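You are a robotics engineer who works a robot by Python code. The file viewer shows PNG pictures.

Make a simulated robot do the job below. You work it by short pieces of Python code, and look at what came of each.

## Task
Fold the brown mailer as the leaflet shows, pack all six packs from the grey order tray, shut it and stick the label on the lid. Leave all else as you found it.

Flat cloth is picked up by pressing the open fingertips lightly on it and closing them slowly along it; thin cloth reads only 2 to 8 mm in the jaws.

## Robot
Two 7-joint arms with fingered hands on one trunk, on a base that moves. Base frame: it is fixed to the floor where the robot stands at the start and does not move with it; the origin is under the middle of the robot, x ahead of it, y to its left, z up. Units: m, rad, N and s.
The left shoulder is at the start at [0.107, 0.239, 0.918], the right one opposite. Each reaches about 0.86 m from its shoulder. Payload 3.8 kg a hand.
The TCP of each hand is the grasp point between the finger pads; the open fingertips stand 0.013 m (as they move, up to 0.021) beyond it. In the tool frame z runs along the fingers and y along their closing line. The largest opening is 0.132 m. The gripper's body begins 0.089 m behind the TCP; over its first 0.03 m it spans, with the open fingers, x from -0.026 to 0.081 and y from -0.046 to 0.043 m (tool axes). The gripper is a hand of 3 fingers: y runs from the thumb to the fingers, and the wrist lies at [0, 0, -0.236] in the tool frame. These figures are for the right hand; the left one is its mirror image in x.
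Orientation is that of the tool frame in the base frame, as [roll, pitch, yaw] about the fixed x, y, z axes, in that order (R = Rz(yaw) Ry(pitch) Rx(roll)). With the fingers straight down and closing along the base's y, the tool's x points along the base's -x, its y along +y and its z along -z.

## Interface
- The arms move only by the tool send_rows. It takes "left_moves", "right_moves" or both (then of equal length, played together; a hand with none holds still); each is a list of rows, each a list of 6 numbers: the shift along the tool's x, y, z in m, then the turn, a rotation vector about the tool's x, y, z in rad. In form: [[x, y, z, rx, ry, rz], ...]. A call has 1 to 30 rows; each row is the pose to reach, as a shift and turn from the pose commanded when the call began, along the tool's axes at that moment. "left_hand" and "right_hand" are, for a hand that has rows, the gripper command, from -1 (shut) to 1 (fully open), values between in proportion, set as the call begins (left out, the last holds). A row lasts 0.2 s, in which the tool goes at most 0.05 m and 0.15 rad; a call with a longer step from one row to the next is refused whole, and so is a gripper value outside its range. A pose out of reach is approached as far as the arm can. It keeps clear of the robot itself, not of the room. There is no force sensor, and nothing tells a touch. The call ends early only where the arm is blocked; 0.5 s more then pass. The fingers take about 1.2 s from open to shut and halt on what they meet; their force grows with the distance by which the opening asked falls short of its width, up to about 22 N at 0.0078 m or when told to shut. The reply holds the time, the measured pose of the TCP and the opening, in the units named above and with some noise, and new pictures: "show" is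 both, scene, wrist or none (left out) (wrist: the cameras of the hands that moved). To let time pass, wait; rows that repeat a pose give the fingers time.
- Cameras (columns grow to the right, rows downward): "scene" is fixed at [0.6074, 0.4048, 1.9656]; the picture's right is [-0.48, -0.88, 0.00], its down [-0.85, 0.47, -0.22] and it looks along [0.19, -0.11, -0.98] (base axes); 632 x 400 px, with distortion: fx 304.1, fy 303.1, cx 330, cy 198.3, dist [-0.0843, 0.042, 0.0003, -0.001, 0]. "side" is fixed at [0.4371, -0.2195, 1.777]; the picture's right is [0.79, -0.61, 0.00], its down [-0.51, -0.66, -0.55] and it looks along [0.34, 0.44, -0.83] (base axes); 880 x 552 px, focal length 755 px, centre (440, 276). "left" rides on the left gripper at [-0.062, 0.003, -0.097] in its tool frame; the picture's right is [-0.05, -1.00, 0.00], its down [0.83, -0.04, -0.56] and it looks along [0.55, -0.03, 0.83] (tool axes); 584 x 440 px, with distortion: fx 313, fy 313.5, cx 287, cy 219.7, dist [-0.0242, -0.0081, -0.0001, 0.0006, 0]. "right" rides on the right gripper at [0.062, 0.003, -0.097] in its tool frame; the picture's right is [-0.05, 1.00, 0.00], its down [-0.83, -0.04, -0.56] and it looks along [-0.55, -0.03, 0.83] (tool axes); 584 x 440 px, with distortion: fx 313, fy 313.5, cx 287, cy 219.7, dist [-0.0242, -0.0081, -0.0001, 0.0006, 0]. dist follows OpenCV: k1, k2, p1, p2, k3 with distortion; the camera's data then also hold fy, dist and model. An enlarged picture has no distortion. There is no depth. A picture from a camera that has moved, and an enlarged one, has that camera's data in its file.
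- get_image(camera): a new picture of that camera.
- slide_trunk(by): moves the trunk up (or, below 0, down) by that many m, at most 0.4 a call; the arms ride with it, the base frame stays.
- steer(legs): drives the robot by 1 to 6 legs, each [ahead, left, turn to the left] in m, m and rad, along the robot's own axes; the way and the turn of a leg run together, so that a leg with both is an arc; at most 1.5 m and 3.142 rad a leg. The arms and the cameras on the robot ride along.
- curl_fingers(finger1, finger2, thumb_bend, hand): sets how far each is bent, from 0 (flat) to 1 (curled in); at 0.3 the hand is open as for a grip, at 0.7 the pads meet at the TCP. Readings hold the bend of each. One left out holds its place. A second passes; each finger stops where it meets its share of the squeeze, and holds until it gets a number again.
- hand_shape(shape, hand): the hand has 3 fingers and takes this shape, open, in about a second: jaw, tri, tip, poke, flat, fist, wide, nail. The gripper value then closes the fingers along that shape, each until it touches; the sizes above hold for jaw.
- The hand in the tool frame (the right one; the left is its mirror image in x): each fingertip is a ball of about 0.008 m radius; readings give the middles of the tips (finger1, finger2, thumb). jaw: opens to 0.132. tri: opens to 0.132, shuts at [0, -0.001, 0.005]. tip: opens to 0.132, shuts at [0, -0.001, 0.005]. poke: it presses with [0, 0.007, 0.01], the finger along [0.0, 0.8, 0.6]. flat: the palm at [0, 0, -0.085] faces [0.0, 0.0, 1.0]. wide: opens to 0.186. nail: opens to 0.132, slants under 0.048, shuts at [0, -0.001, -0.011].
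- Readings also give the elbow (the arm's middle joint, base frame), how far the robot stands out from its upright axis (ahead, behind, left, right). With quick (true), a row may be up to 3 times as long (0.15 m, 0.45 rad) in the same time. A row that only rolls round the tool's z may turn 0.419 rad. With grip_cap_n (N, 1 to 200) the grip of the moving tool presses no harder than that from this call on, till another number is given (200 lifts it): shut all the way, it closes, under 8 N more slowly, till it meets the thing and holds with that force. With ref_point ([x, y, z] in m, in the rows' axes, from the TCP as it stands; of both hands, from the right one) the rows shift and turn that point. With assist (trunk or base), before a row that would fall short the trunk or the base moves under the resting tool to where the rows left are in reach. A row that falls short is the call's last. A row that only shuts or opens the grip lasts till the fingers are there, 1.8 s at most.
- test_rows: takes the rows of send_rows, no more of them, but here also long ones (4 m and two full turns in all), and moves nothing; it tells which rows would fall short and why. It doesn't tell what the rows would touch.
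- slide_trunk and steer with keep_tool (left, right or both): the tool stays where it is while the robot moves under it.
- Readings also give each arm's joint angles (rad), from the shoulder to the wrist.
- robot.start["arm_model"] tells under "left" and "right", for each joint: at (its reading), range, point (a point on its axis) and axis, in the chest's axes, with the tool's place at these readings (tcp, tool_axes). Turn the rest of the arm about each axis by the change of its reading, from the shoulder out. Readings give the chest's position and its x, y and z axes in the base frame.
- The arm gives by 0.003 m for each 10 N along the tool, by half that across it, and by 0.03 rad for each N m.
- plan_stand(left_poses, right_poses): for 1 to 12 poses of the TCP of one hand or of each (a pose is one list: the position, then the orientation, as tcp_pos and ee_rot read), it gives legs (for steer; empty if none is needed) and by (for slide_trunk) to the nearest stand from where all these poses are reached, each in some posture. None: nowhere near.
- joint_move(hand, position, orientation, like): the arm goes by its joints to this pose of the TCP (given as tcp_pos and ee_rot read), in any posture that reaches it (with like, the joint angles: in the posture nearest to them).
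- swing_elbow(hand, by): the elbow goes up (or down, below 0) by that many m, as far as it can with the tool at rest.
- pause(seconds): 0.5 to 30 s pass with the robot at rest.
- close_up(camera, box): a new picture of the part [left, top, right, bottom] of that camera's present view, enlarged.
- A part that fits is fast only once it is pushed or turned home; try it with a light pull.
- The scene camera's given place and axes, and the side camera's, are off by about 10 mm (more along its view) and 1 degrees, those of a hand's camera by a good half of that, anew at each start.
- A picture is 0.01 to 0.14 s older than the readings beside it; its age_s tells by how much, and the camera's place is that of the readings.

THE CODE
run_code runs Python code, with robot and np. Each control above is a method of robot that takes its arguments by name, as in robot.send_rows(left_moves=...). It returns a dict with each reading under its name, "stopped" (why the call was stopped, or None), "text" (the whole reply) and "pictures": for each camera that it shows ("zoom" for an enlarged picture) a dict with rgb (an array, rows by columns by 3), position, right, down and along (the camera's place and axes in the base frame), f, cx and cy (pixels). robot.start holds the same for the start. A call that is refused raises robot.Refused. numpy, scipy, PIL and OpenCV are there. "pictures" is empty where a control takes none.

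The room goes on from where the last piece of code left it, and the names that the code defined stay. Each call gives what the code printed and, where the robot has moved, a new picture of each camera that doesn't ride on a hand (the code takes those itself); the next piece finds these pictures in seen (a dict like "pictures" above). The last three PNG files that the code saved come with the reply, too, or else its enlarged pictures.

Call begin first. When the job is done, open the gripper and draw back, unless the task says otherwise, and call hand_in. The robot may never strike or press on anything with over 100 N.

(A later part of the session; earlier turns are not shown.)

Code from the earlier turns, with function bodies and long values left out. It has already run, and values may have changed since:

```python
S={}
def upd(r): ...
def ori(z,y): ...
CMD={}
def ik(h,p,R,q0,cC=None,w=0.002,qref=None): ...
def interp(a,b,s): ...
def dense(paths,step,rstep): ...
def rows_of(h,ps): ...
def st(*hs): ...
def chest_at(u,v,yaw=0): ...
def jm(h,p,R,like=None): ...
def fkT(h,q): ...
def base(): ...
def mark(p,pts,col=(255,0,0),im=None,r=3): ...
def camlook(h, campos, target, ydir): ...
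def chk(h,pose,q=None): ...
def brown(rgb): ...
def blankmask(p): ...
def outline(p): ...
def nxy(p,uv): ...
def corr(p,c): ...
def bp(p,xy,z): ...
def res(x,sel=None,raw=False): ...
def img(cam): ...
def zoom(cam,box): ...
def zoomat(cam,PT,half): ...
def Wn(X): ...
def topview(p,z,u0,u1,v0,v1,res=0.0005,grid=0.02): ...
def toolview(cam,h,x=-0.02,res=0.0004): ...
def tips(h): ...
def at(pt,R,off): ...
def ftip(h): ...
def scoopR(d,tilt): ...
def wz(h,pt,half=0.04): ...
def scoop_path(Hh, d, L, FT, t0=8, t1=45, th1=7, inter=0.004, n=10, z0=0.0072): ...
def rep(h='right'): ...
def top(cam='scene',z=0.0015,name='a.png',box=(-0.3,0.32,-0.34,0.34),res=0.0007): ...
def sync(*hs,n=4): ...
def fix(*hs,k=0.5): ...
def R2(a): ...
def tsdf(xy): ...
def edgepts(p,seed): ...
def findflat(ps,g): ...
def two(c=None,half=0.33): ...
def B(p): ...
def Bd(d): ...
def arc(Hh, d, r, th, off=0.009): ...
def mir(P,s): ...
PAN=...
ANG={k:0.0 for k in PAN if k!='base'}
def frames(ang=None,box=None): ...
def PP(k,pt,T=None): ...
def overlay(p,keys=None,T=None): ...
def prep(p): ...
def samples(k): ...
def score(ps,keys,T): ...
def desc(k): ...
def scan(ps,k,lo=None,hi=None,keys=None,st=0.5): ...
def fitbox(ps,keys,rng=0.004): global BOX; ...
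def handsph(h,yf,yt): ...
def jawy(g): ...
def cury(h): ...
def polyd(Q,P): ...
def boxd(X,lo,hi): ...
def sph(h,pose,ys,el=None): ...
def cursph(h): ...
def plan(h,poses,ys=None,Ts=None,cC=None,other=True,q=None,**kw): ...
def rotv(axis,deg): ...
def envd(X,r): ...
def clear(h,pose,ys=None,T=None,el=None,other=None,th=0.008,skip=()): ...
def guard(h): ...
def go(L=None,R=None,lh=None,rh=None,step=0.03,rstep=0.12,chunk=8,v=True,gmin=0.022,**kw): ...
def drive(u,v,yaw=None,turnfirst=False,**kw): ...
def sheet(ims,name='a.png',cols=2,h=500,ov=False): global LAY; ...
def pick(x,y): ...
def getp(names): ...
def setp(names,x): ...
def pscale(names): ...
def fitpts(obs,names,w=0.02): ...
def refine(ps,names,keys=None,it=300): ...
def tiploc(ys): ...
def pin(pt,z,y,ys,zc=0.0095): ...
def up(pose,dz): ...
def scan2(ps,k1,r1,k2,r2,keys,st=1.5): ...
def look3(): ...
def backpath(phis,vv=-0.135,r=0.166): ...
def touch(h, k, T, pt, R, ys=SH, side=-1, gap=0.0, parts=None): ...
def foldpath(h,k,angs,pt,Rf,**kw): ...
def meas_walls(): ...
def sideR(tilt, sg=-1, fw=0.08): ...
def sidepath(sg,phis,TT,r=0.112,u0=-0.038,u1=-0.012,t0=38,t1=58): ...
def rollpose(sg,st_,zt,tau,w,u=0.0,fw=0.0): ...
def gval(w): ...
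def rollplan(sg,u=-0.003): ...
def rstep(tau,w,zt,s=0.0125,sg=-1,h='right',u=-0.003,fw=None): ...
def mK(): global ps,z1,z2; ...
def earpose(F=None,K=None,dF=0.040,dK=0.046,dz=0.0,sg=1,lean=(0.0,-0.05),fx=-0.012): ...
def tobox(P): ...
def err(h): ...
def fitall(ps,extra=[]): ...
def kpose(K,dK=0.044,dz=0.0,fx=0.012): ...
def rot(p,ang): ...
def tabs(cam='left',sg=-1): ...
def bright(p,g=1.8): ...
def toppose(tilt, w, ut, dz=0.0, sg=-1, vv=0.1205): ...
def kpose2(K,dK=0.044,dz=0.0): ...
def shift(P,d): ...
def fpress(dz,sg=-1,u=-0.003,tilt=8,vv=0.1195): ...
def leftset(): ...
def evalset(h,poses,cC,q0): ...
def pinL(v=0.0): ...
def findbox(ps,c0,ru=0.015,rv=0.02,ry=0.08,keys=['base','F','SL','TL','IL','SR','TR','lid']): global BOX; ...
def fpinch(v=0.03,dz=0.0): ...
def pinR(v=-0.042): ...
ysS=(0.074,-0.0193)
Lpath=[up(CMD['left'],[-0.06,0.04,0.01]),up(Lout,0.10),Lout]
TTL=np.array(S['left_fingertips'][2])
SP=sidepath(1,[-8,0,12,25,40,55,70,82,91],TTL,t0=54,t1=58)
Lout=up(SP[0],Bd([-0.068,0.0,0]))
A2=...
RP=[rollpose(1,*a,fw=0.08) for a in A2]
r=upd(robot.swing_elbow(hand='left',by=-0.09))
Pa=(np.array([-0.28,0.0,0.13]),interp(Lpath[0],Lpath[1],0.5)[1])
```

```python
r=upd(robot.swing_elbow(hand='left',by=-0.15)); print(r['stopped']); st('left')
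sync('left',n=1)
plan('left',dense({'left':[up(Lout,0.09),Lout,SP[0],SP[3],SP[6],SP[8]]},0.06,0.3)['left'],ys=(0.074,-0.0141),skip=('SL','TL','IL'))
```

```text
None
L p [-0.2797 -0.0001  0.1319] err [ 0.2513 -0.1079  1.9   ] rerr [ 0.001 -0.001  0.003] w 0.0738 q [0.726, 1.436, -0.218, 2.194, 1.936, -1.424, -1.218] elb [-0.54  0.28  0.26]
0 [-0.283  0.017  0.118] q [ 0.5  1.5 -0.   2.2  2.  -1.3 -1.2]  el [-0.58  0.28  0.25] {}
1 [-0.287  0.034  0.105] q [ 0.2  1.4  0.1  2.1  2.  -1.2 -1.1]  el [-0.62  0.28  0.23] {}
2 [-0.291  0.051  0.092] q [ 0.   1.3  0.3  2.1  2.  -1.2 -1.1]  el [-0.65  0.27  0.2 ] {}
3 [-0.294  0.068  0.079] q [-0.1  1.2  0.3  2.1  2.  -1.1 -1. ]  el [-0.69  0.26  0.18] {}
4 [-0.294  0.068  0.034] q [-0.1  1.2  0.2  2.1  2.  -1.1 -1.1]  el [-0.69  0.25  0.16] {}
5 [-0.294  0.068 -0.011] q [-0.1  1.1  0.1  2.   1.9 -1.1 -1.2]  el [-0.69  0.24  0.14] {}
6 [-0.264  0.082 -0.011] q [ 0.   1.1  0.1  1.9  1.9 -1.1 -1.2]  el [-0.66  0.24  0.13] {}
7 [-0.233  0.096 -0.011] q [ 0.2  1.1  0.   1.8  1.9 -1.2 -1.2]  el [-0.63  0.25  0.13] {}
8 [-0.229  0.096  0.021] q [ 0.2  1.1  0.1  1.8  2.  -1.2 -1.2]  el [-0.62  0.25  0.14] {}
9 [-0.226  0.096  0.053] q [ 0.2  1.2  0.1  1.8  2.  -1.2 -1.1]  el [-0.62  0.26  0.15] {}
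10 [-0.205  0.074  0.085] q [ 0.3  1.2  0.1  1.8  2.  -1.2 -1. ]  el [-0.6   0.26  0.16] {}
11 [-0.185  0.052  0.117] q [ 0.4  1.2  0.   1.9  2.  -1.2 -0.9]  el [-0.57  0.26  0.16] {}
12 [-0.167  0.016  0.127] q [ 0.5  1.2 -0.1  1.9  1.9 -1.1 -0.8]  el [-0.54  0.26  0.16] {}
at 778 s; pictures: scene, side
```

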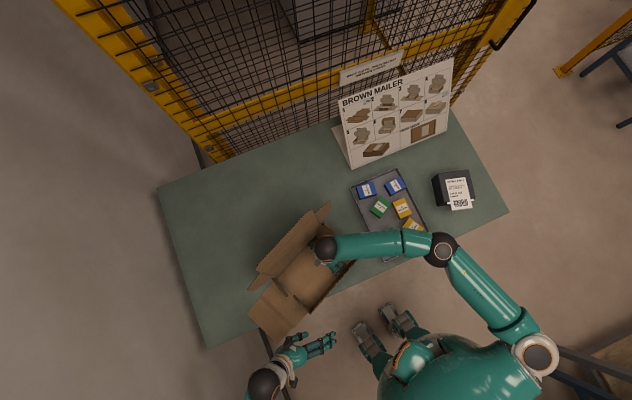

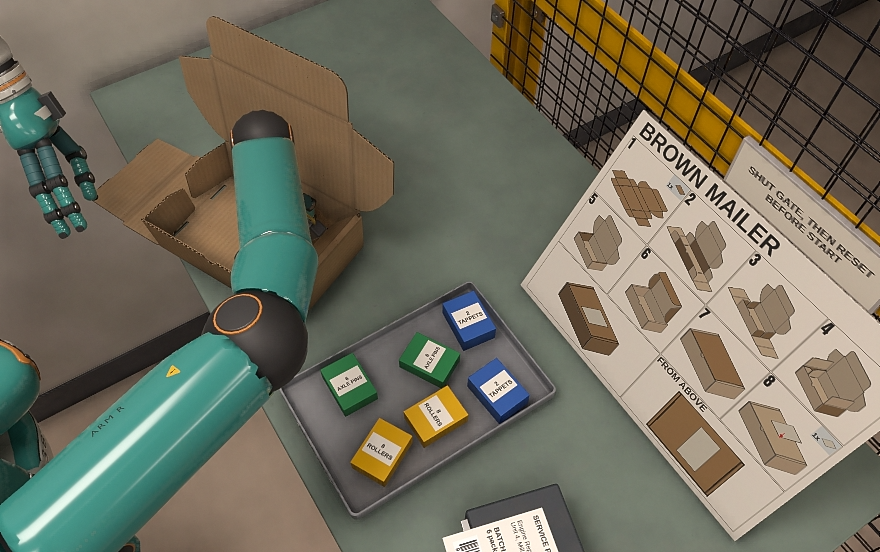

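```python
go(L=[up(Lout,0.09),Lout],chunk=4)
go(L=SP[0],step=0.015,chunk=4); st('right')
print(tobox(tips('left')))
ps=two(B([0.0,0.08,0.05]),0.27); fitall(ps); sheet(ps+[img('left'),img('right')],h=500,ov=True)
```

```text
L p [-0.2951  0.0698 -0.0108] err [-0.6398  1.6205  0.5328] rerr [-0.001  0.001 -0.006] w 0.0738 q [-0.103, 1.173, 0.094, 1.979, 1.997, -1.011, -1.257] elb [-0.69  0.25  0.16]
L p [-0.2333  0.0986 -0.0106] err [-0.7906  2.2093  0.7328] rerr [ 0.001  0.001 -0.005] w 0.0738 q [0.161, 1.148, -0.03, 1.752, 1.995, -1.11, -1.272] elb [-0.63  0.25  0.14]
R p [-0.0833 -0.1334  0.0157] err [1.4693 0.5743 5.2281] rerr [ 0.002 -0.007 -0.002] w 0.0996 q [1.81, 0.347, -1.511, 1.054, 1.773, -1.335, -2.347] elb [-0.2  -0.42  0.3 ]
[[-0.0491  0.1827  0.0462]
 [-0.0254  0.1844  0.0469]
 [-0.0378  0.2363 -0.0242]]
K 83.5 q 30.3/12.8; F 86.5 q 15.3/4.2; {'u': -0.1013, 'v': -0.0955, 'yaw': 0.4291, 'F': 85.0515, 'K': 85.0976, 'lid': -0.6455} 91.0
at 784 s; pictures: scene, side, a.png
```

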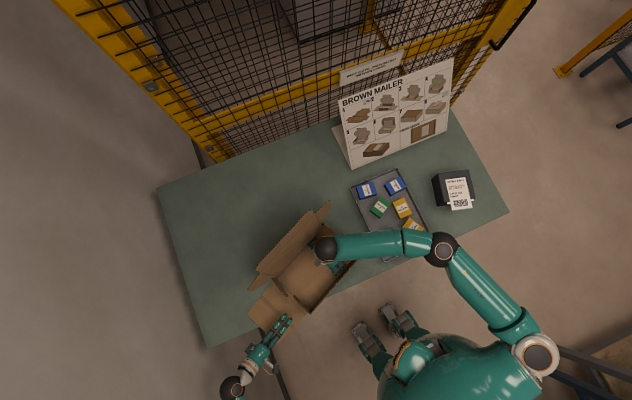

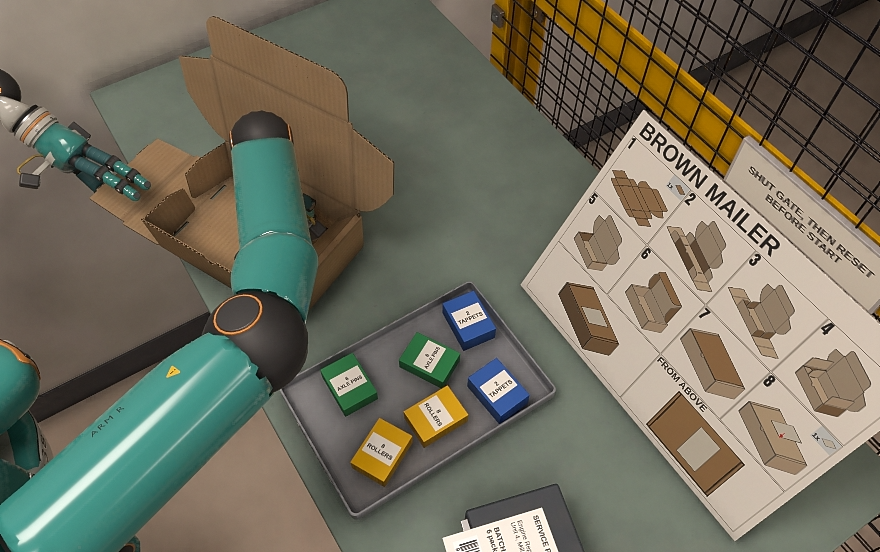

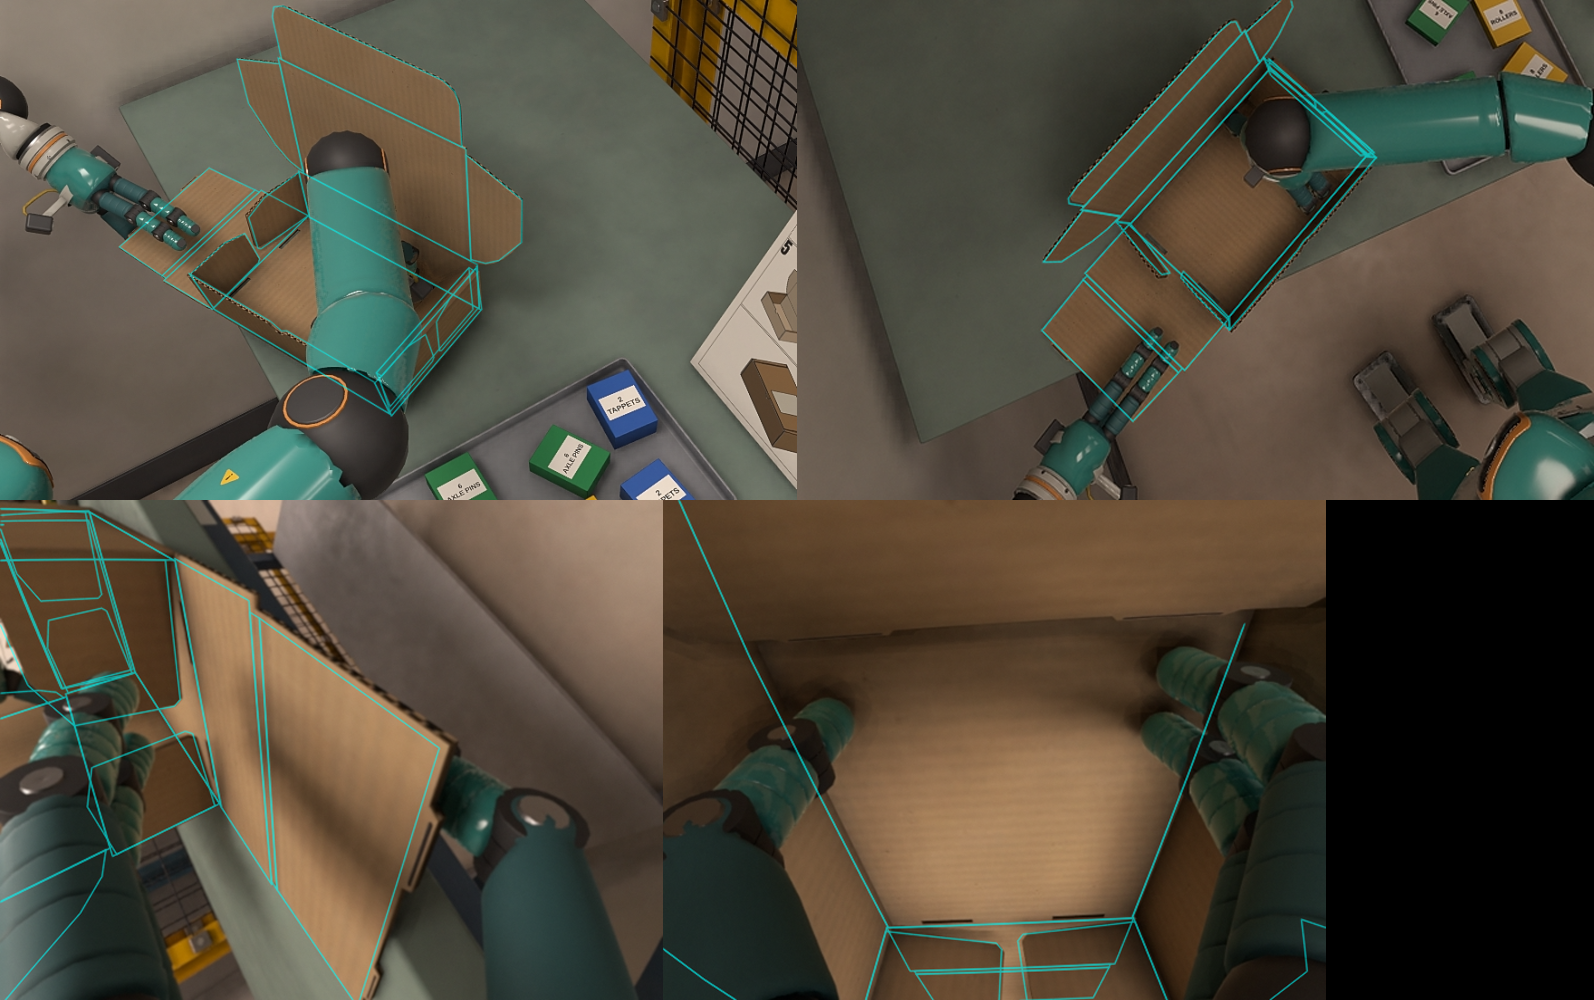

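```python
t1=zoomat('left',PP('IL',[-0.0415,0.277]),0.012); t2=zoomat('left',PP('IL',[0.0415,0.277]),0.018)
s1=zoomat('right',B([-0.0415,0.1185,0]),0.02); s2=zoomat('side',B([0.0415,0.1185,0]),0.02)
t3=zoom('right',[90,60,250,180]); t4=zoomat('side',PP('IL',[0.0415,0.277]),0.02)
sheet([bright(x,1.4) for x in (t1,t2,s1,s2,t3,t4)],h=480,cols=2)
```

```text
at 784 s; pictures: a.png
```

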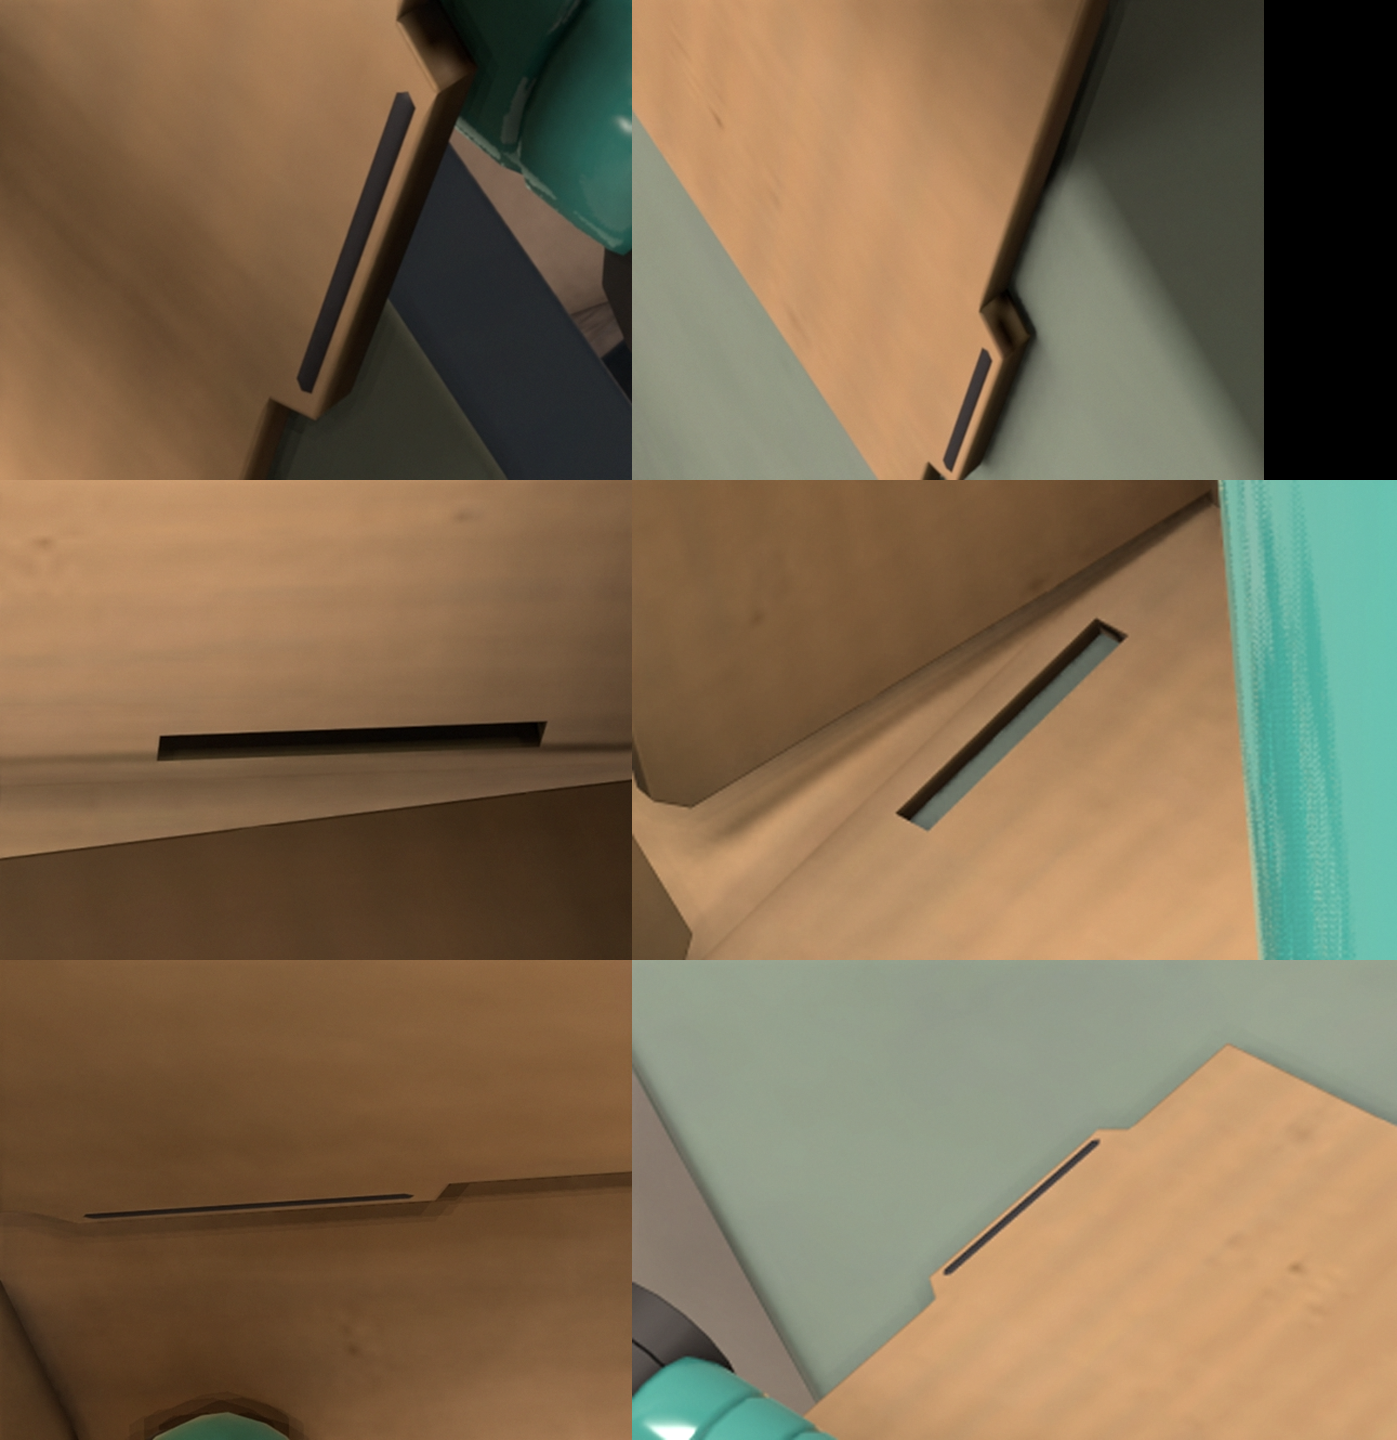

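```python
BOX=np.array([-0.1025,-0.096,0.428]); ANG.update(F=86.5,K=84,lid=0.3)
SP=sidepath(1,[-8,0,12,25,40,55,70,82,89],TTL,t0=54,t1=58)
go(L=SP[1:6],step=0.012,chunk=4); st('right')
ps=two(B([0.0,0.08,0.05]),0.27); sheet(ps+[img('left'),img('right')],h=500)
```

```text
L p [-0.2006  0.0726  0.1002] err [-0.5023  1.2061 -0.4177] rerr [ 0.006  0.002 -0.004] w 0.0752 q [0.339, 1.257, -0.007, 1.827, 2.073, -1.131, -1.038] elb [-0.59  0.27  0.19]
R p [-0.0836 -0.1336  0.0158] err [1.1792 0.4486 5.3281] rerr [ 0.    -0.007 -0.002] w 0.0992 q [1.803, 0.34, -1.513, 1.042, 1.775, -1.335, -2.354] elb [-0.2  -0.42  0.3 ]
at 789 s; pictures: scene, side, a.png
```

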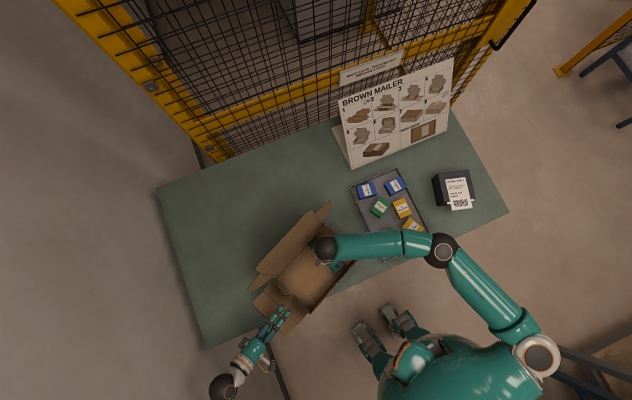

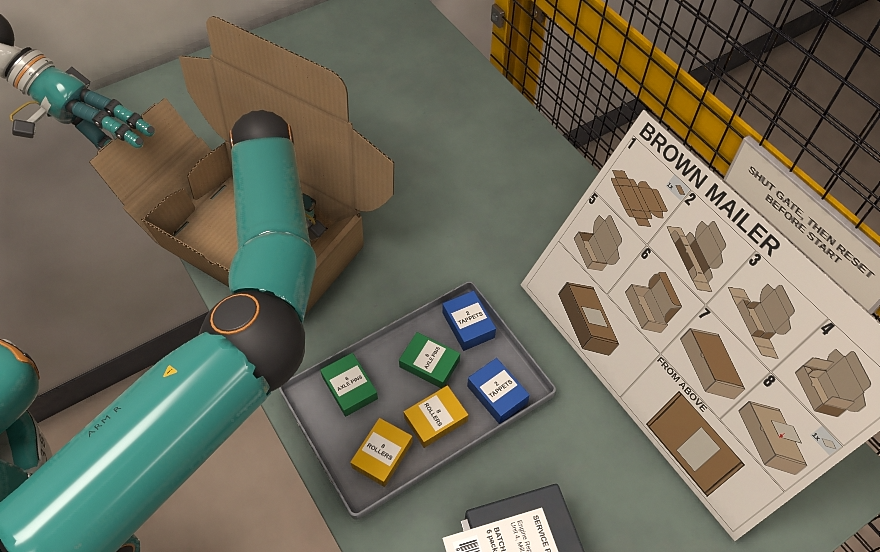

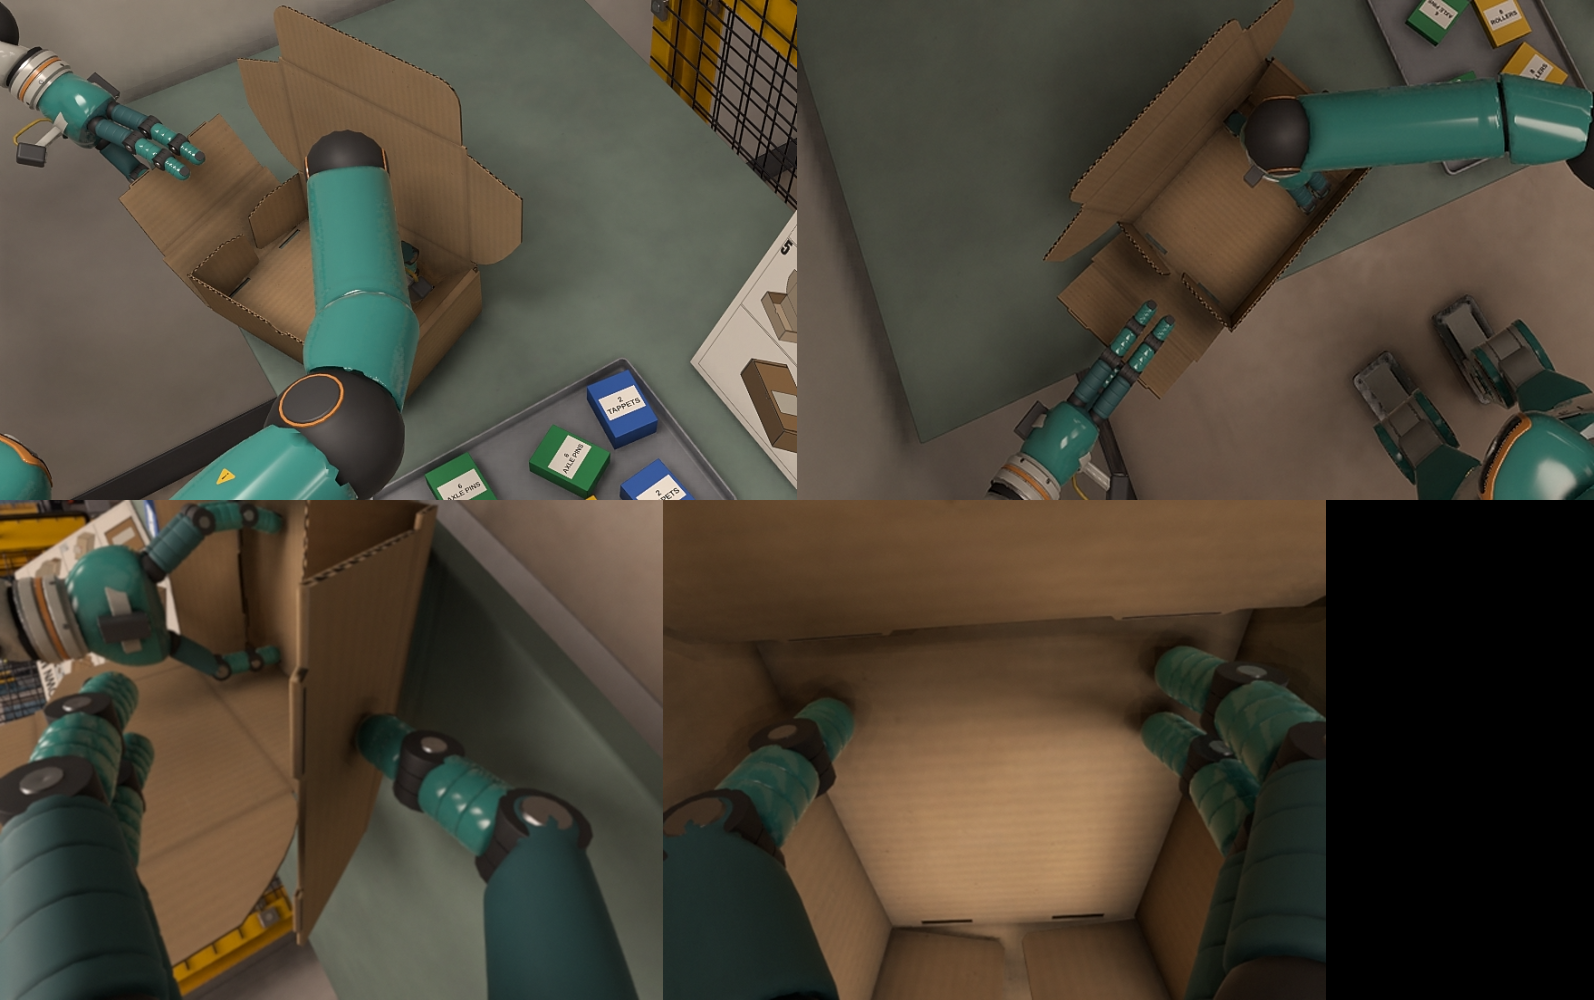

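```python
go(L=SP[6:],step=0.01,chunk=4); st('right')
p1=img('left')
SPb=sidepath(1,[80,65,50,38],TTL,t0=54,t1=58)
go(L=SPb,step=0.015,chunk=4)
go(L=up(CMD['left'],Bd([0,0.035,0.0])),step=0.015)
ps=two(B([0.0,0.08,0.05]),0.27); ANG.update(SL=48,TL=14,IL=7); pl=img('left')
scan(ps,'SL',35,65,keys=['SL']); scan(ps,'TL',0,35,keys=['TL','IL']); refine(ps+[pl],['SL','TL','IL'],keys=['SL','TL','IL']); fitall(ps)
sheet(ps+[p1['rgb'],pl],h=500,ov=True)
```

```text
L p [-0.1683  0.0213  0.1271] err [0.1329 1.4502 0.3186] rerr [ 0.003  0.002 -0.006] w 0.0747 q [0.529, 1.236, -0.145, 1.887, 2.005, -1.056, -0.866] elb [-0.55  0.27  0.19]
R p [-0.0833 -0.1334  0.0158] err [1.4693 0.5743 5.3281] rerr [-0.003 -0.001 -0.002] w 0.0994 q [1.805, 0.339, -1.511, 1.035, 1.78, -1.342, -2.36] elb [-0.2  -0.42  0.3 ]
L p [-0.216   0.0902  0.0754] err [-0.2138  2.1364 -0.0833] rerr [-0.002 -0.001 -0.004] w 0.0737 q [0.239, 1.264, 0.031, 1.817, 2.098, -1.127, -1.127] elb [-0.61  0.27  0.18]
L p [-0.2301  0.1205  0.0747] err [ 0.1281  0.5754 -0.7833] rerr [-0.002 -0.001 -0.004] w 0.0737 q [0.176, 1.265, 0.108, 1.754, 2.14, -1.199, -1.208] elb [-0.62  0.27  0.18]
SL 54.5 q 7.0/6.1; TL 9.0 q 5.9/4.4; {'SL': 54.0463, 'TL': 7.9844, 'IL': 9.6019} 16.8
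K 84.0 q 33.4/13.5; F 86.0 q 14.4/4.4; {'u': -0.1031, 'v': -0.0978, 'yaw': 0.4277, 'F': 87.4123, 'K': 84.0043, 'lid': 0.0178} 87.9
at 795 s; pictures: scene, side, a.png
```

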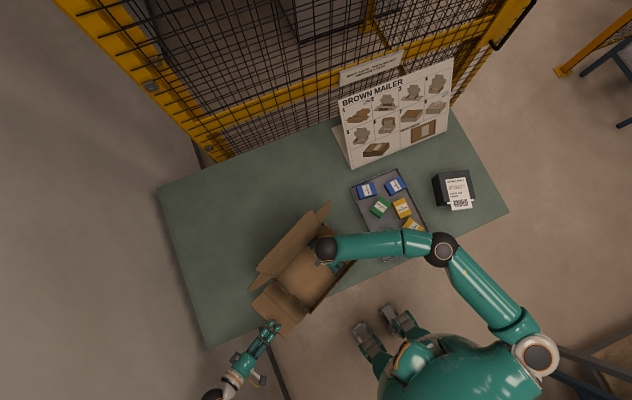

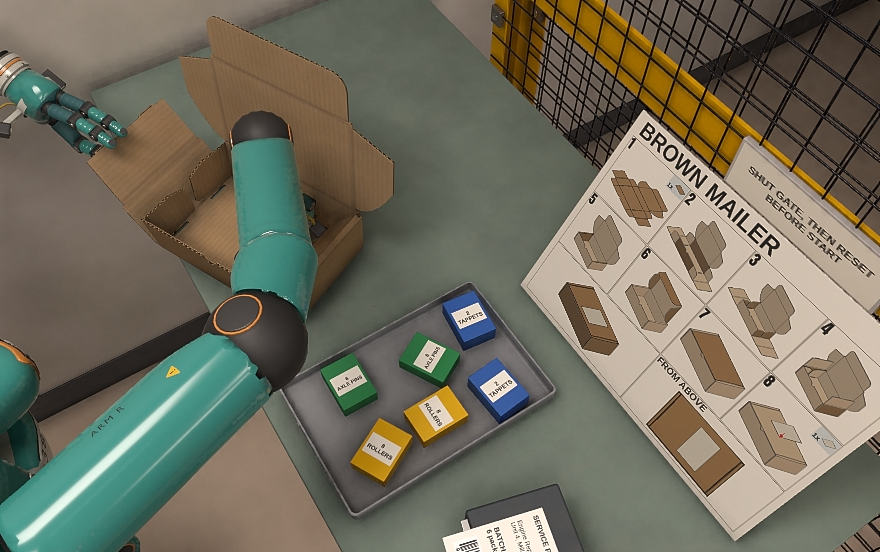

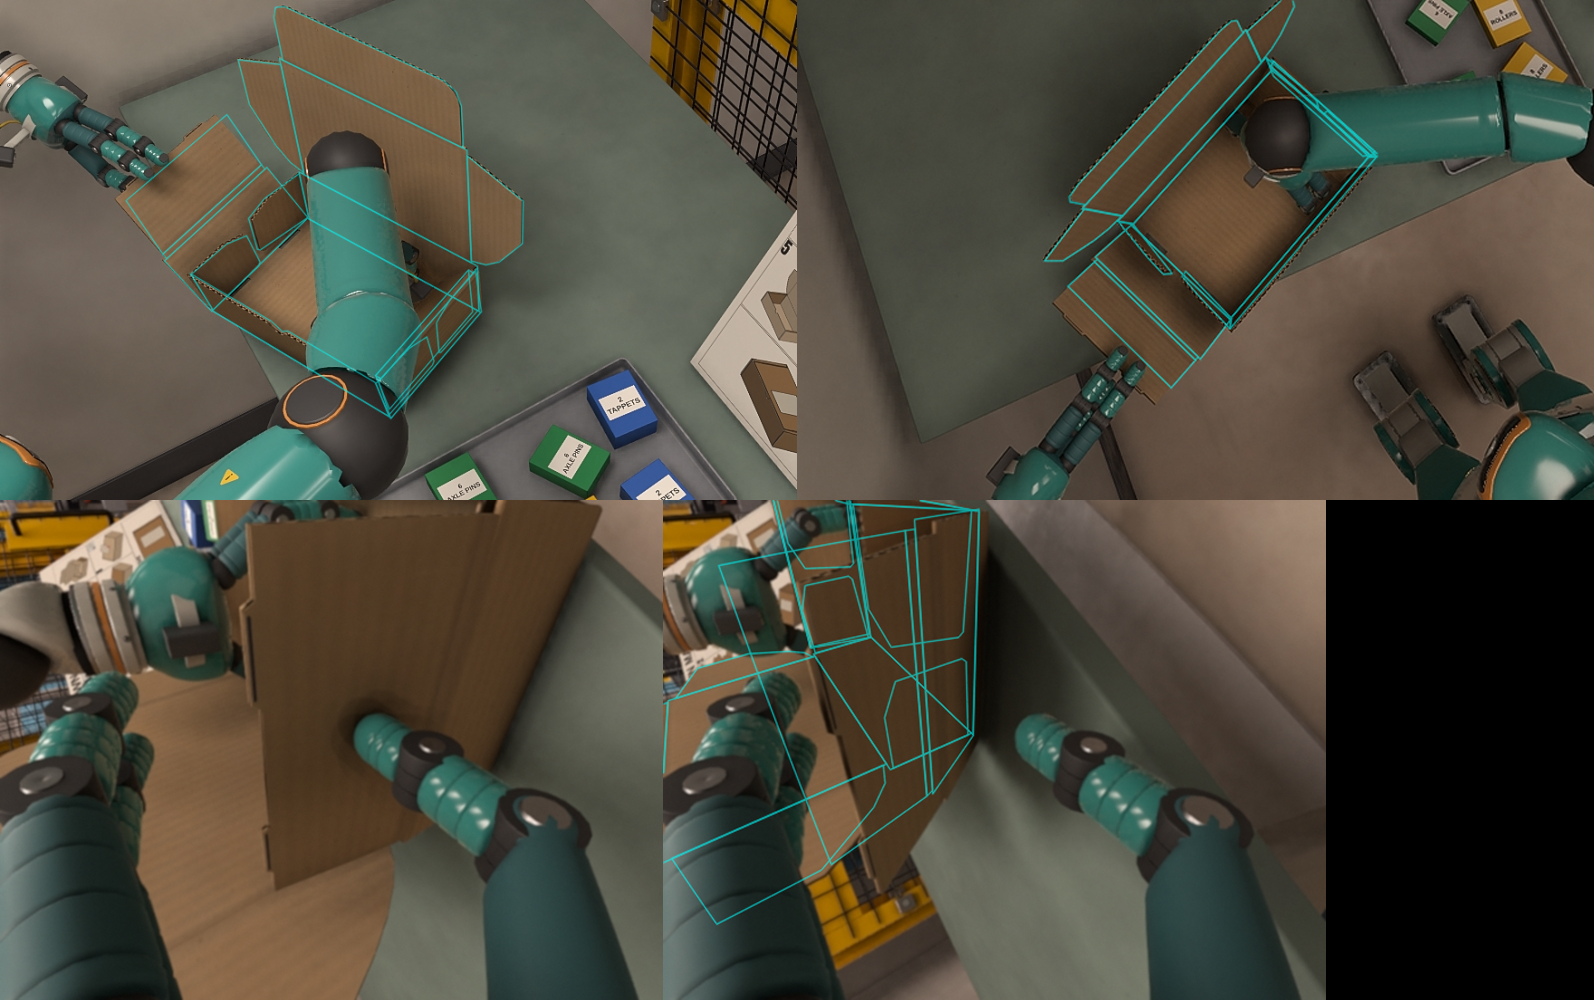

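```python
ANG.update(SL=46,TL=10,IL=6)
scan2(ps+[pl],'SL',(38,54),'TL',(0,24),['SL','TL','IL'],st=1.5); refine(ps+[pl],['SL','TL','IL'],keys=['SL','TL','IL'])
cl=B([0,0.12,0.05]); zl=[zoomat('side',cl,0.12),zoomat('scene',cl,0.12)]
scan(zl,'eFL',76,108,keys=['eFL']); scan(zl,'eKL',72,100,keys=['eKL'])
gS=gval(0.01)
def kpose3(K,wall='K',dK=0.044,dz=0.0):
    s=1 if wall=='K' else -1
    T=frames({**ANG,wall:K}); pk=PP('e'+wall+'L',[s*0.1465,0.122+dK,0],T)+[0,0,0.008+dz]
    return at(pk,ori(Bd([0.45,-0.05,-1]),Bd([0,-1,0])),[0,jawy(gS)[1],0.004])
K0=ANG['K']
kp=[up(CMD['left'],Bd([0,0.015,0.0])),up(CMD['left'],Bd([0,0.015,0.11])),up(kpose3(K0),0.10),kpose3(K0,dz=0.02),kpose3(K0)]
q=plan('left',dense({'left':kp},0.05,0.3)['left'],ys=jawy(gS)); plan('left',[kpose3(91)],ys=jawy(gS),Ts=[frames({**ANG,'K':91})],q=q)
sheet(zl+[pl],h=500,ov=True)
```

```text
SL TL (np.float64(22.04555456912639), np.float64(48.5), np.float64(0.0))
{'SL': 48.2317, 'TL': -5.8095, 'IL': 12.232} 24.2
eFL 91.0 q 6.4/2.3; eKL 86.5 q 7.5/2.6; 0 [-0.236  0.134  0.075] q [ 0.1  1.3  0.1  1.7  2.2 -1.2 -1.2]  el [-0.63  0.27  0.19] {}
1 [-0.236  0.134  0.112] q [ 0.2  1.3  0.2  1.7  2.2 -1.2 -1.2]  el [-0.63  0.27  0.2 ] {}
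2 [-0.236  0.134  0.149] q [ 0.2  1.4  0.2  1.8  2.2 -1.3 -1.1]  el [-0.63  0.28  0.22] {}
3 [-0.236  0.134  0.185] q [ 0.2  1.4  0.3  1.8  2.3 -1.3 -1.1]  el [-0.62  0.28  0.24] {}
4 [-0.206  0.105  0.185] q [ 0.4  1.5  0.1  1.9  2.1 -1.2 -0.9]  el [-0.59  0.28  0.28] {}
5 [-0.175  0.077  0.185] q [ 0.9  1.4 -0.2  2.   1.7 -1.4 -0.6]  el [-0.53  0.28  0.28] {}
6 [-0.144  0.048  0.185] q [ 1.2  1.3 -0.5  2.   1.4 -1.6 -0.4]  el [-0.45  0.25  0.27] {}
7 [-0.113  0.02   0.185] q [ 1.4  1.1 -0.7  1.9  1.2 -1.8 -0.3]  el [-0.38  0.2   0.28] {}
8 [-0.113  0.02   0.145] q [ 1.3  1.1 -0.7  2.   1.2 -1.8 -0.3]  el [-0.39  0.21  0.26] {}
9 [-0.113  0.02   0.105] q [ 1.3  1.1 -0.8  2.   1.1 -1.7 -0.3]  el [-0.39  0.21  0.24] {}
10 [-0.113  0.02   0.085] q [ 1.2  1.  -0.8  2.   1.1 -1.7 -0.3]  el [-0.4   0.21  0.24] {'ttip>eKL': -1, 'tD>eKL': 7}
0 [-0.12   0.016  0.08 ] q [ 1.2  1.  -0.8  2.   1.1 -1.7 -0.2]  el [-0.4   0.21  0.23] {'ttip>eKL': -1, 'tD>eKL': 8}
at 795 s; pictures: a.png
```

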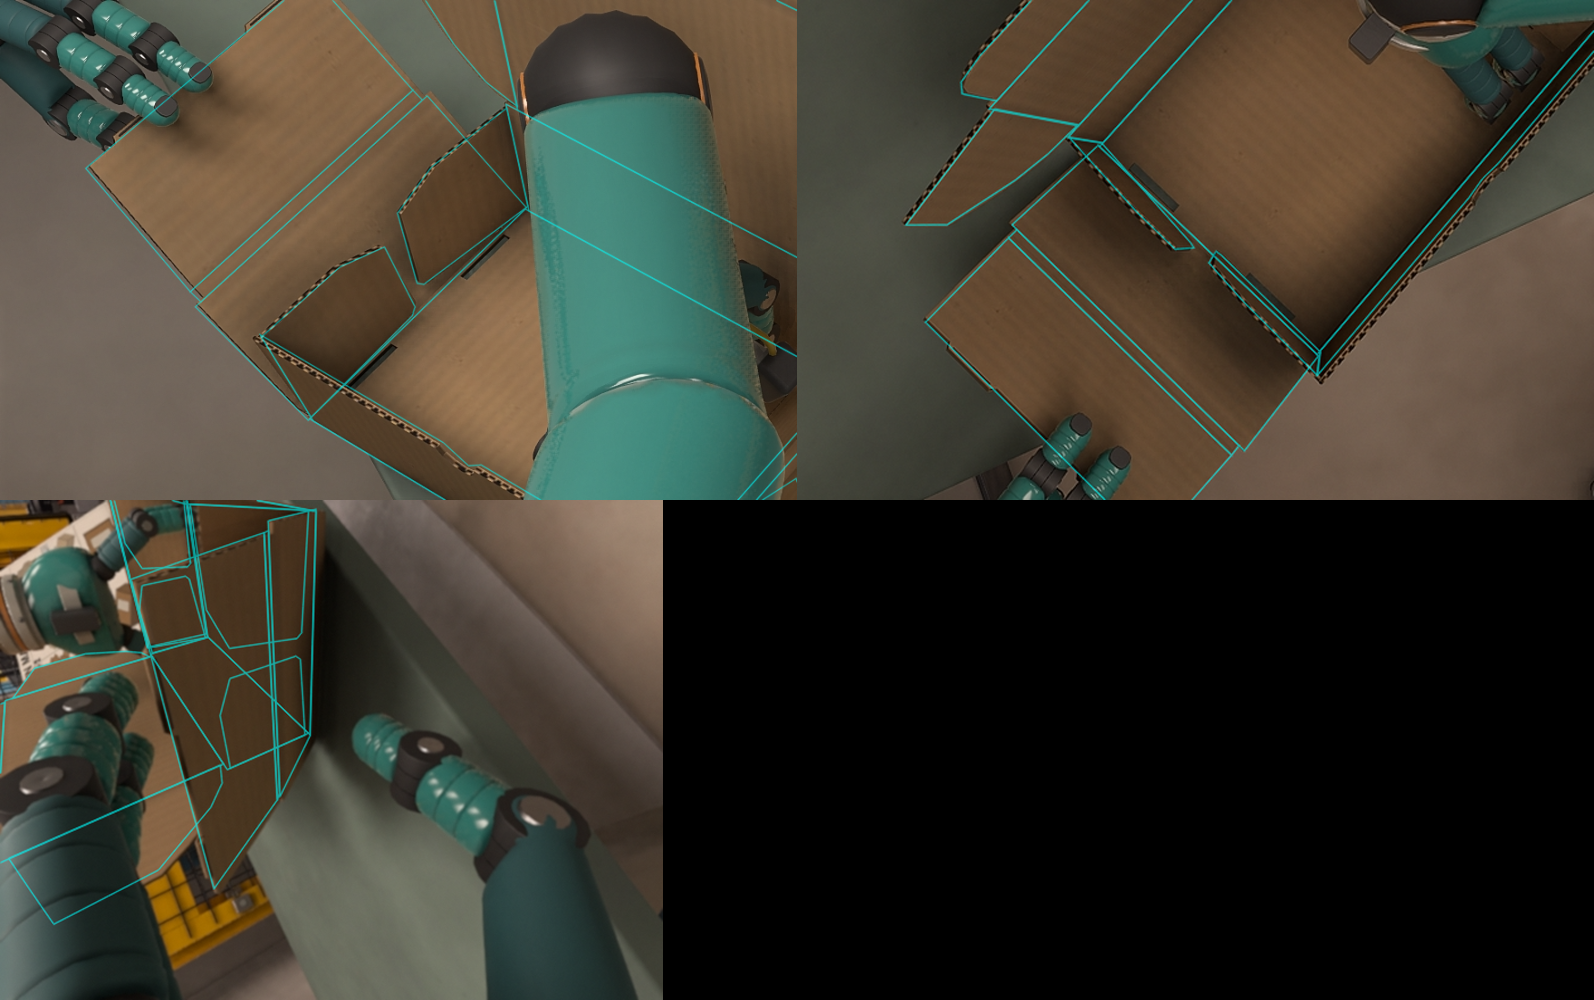

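```python
ANG.update(TL=2,IL=4.5)
go(L=up(CMD['left'],0.11),chunk=4)
go(L=[up(kpose3(K0),0.10)],lh=gS,chunk=4)
go(L=[kpose3(K0,dz=0.02),kpose3(K0,dz=0.006)],step=0.02)
pl=img('left'); zl=[zoomat('side',cl,0.12),zoomat('scene',cl,0.12)]
print(tobox(tips('left')), tobox(PP('eKL',[0.1465,0.166,0])))
sheet(zl+[pl,pl['rgb']],h=500,ov=True)
```

```text
L p [-0.2327  0.1216  0.1835] err [-2.4841  1.7529 -1.9833] rerr [ 0.002 -0.    -0.003] w 0.0737 q [0.222, 1.417, 0.257, 1.78, 2.262, -1.285, -1.038] elb [-0.62  0.28  0.24]
L p [-0.1112  0.0193  0.1847] err [ 1.4725 -0.3521 -0.7408] rerr [0.003 0.003 0.001] w 0.0095 q [1.466, 1.098, -0.784, 1.918, 1.271, -1.768, -0.283] elb [-0.38  0.2   0.3 ]
L p [-0.1138  0.0203  0.0899] err [-1.1223  0.6262 -1.5408] rerr [-0.001  0.002  0.   ] w 0.0096 q [1.286, 1.082, -0.857, 1.984, 1.105, -1.625, -0.236] elb [-0.4   0.21  0.25]
[[0.0301 0.0982 0.0807]
 [0.0526 0.0984 0.0907]
 [0.0417 0.1258 0.0855]] [[0.0419 0.1247 0.0732]]
at 801 s; pictures: scene, side, a.png
```

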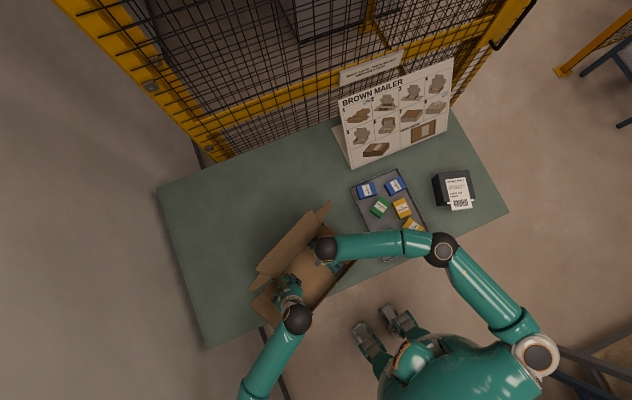

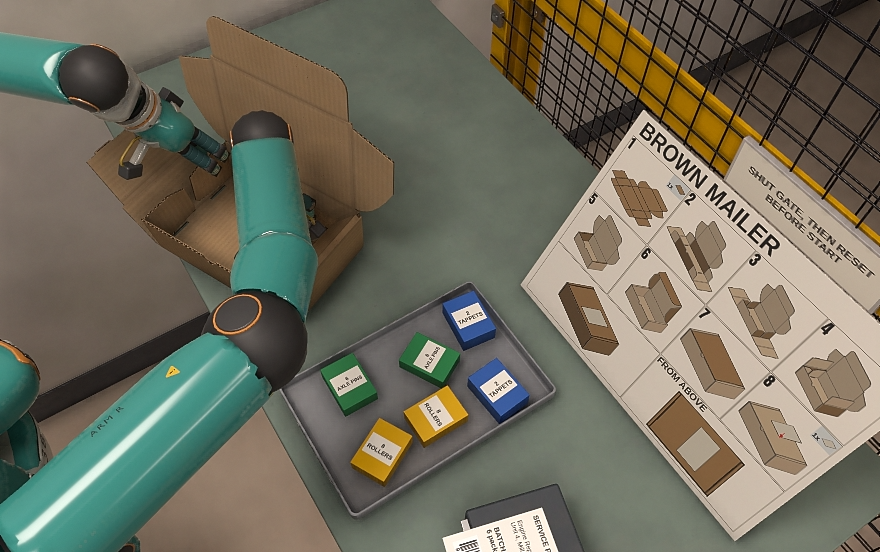

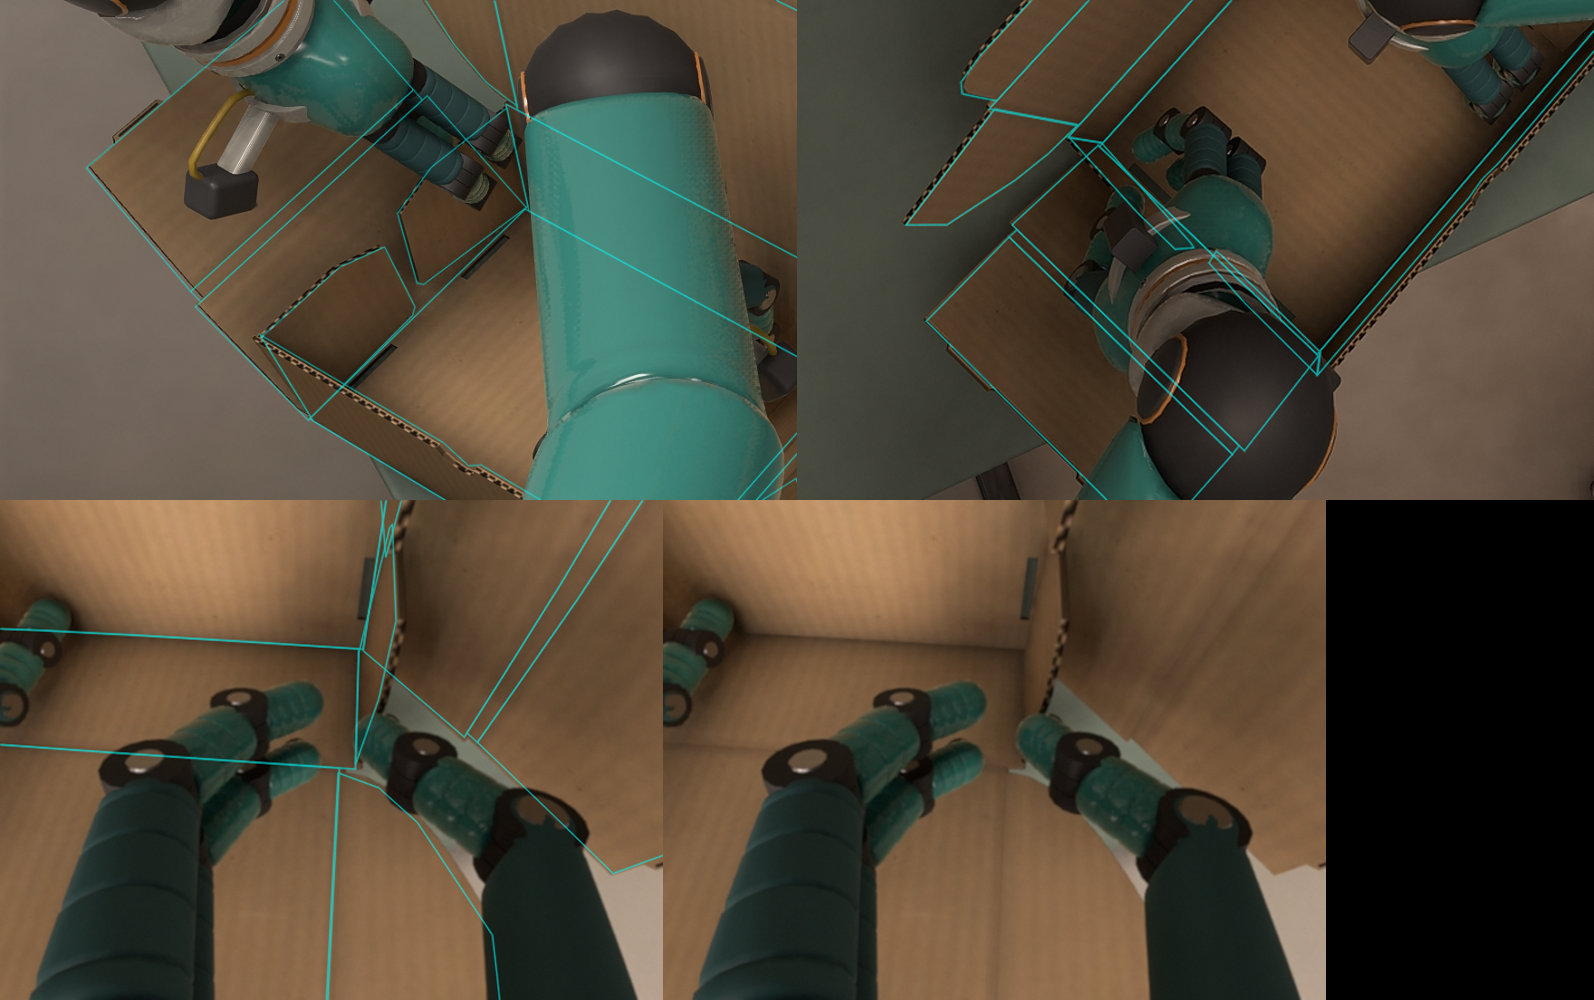

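```python
off=Bd([0,0.0005,0])
go(L=[up(kpose3(K0,dz=0.002),off),up(kpose3(K0,dz=0.0),off)]+[up(kpose3(k,dz=-0.0005),off) for k in (86,88,90,91)],step=0.0015)
go(L=up(CMD['left'],0.008),step=0.002); go(L=up(CMD['left'],0.014),step=0.01)
ps=two(B([0.02,0,0.08]),0.27); fitall(ps)
F0=ANG['F']
plan('left',[kpose3(F0,'F',dz=0.02),kpose3(F0,'F'),kpose3(91,'F')],ys=jawy(gS))
go(L=[kpose3(F0,'F',dz=0.02),kpose3(F0,'F',dz=0.005)],step=0.015)
pl=img('left'); print(tobox(tips('left')), tobox(PP('eFL',[-0.1465,0.166,0])))
sheet(ps+[pl,img('right')],h=500,ov=True)
```

```text
L p [-0.1193  0.0155  0.0831] err [ 1.3364 -1.09    3.1514] rerr [ 0.002  0.001 -0.002] w 0.0092 q [1.269, 1.082, -0.864, 2.009, 1.087, -1.621, -0.215] elb [-0.4   0.21  0.25]
L p [-0.1191  0.0169  0.0867] err [ 1.5136  0.3308 -1.2486] rerr [ 0.001  0.002 -0.001] w 0.0099 q [1.274, 1.084, -0.857, 2.011, 1.1, -1.628, -0.215] elb [-0.4   0.21  0.25]
L p [-0.1201  0.0159  0.1007] err [ 0.496  -0.6614 -1.2486] rerr [ 0.001  0.002 -0.001] w 0.0099 q [1.299, 1.089, -0.841, 2.011, 1.126, -1.651, -0.22] elb [-0.4   0.21  0.26]
K 84.0 q 34.8/13.9; F 87.0 q 13.1/4.9; {'u': -0.1027, 'v': -0.0973, 'yaw': 0.428, 'F': 86.7959, 'K': 84.1755, 'lid': 0.067} 85.3
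0 [-0.184 -0.016  0.104] q [ 1.3  1.1 -0.8  2.3  1.2 -1.8 -0. ]  el [-0.4   0.22  0.26] {}
1 [-0.184 -0.016  0.084] q [ 1.2  1.1 -0.9  2.3  1.1 -1.7  0. ]  el [-0.4   0.22  0.25] {'ttip>eFL': -1, 'tD>eFL': 8}
2 [-0.179 -0.014  0.08 ] q [ 1.2  1.1 -0.9  2.3  1.1 -1.7 -0. ]  el [-0.4   0.22  0.25] {'ttip>eFL': -4, 'tD>eFL': 5}
L p [-0.1833 -0.0165  0.0868] err [ 0.7169 -0.223  -1.778 ] rerr [ 0.001  0.002 -0.001] w 0.0099 q [1.258, 1.101, -0.864, 2.26, 1.114, -1.717, -0.002] elb [-0.4   0.22  0.25]
[[-0.0489  0.0932  0.0776]
 [-0.0264  0.0934  0.0876]
 [-0.0382  0.1219  0.083 ]] [[-0.0384  0.1212  0.0714]]
at 808 s; pictures: scene, side, a.png
```

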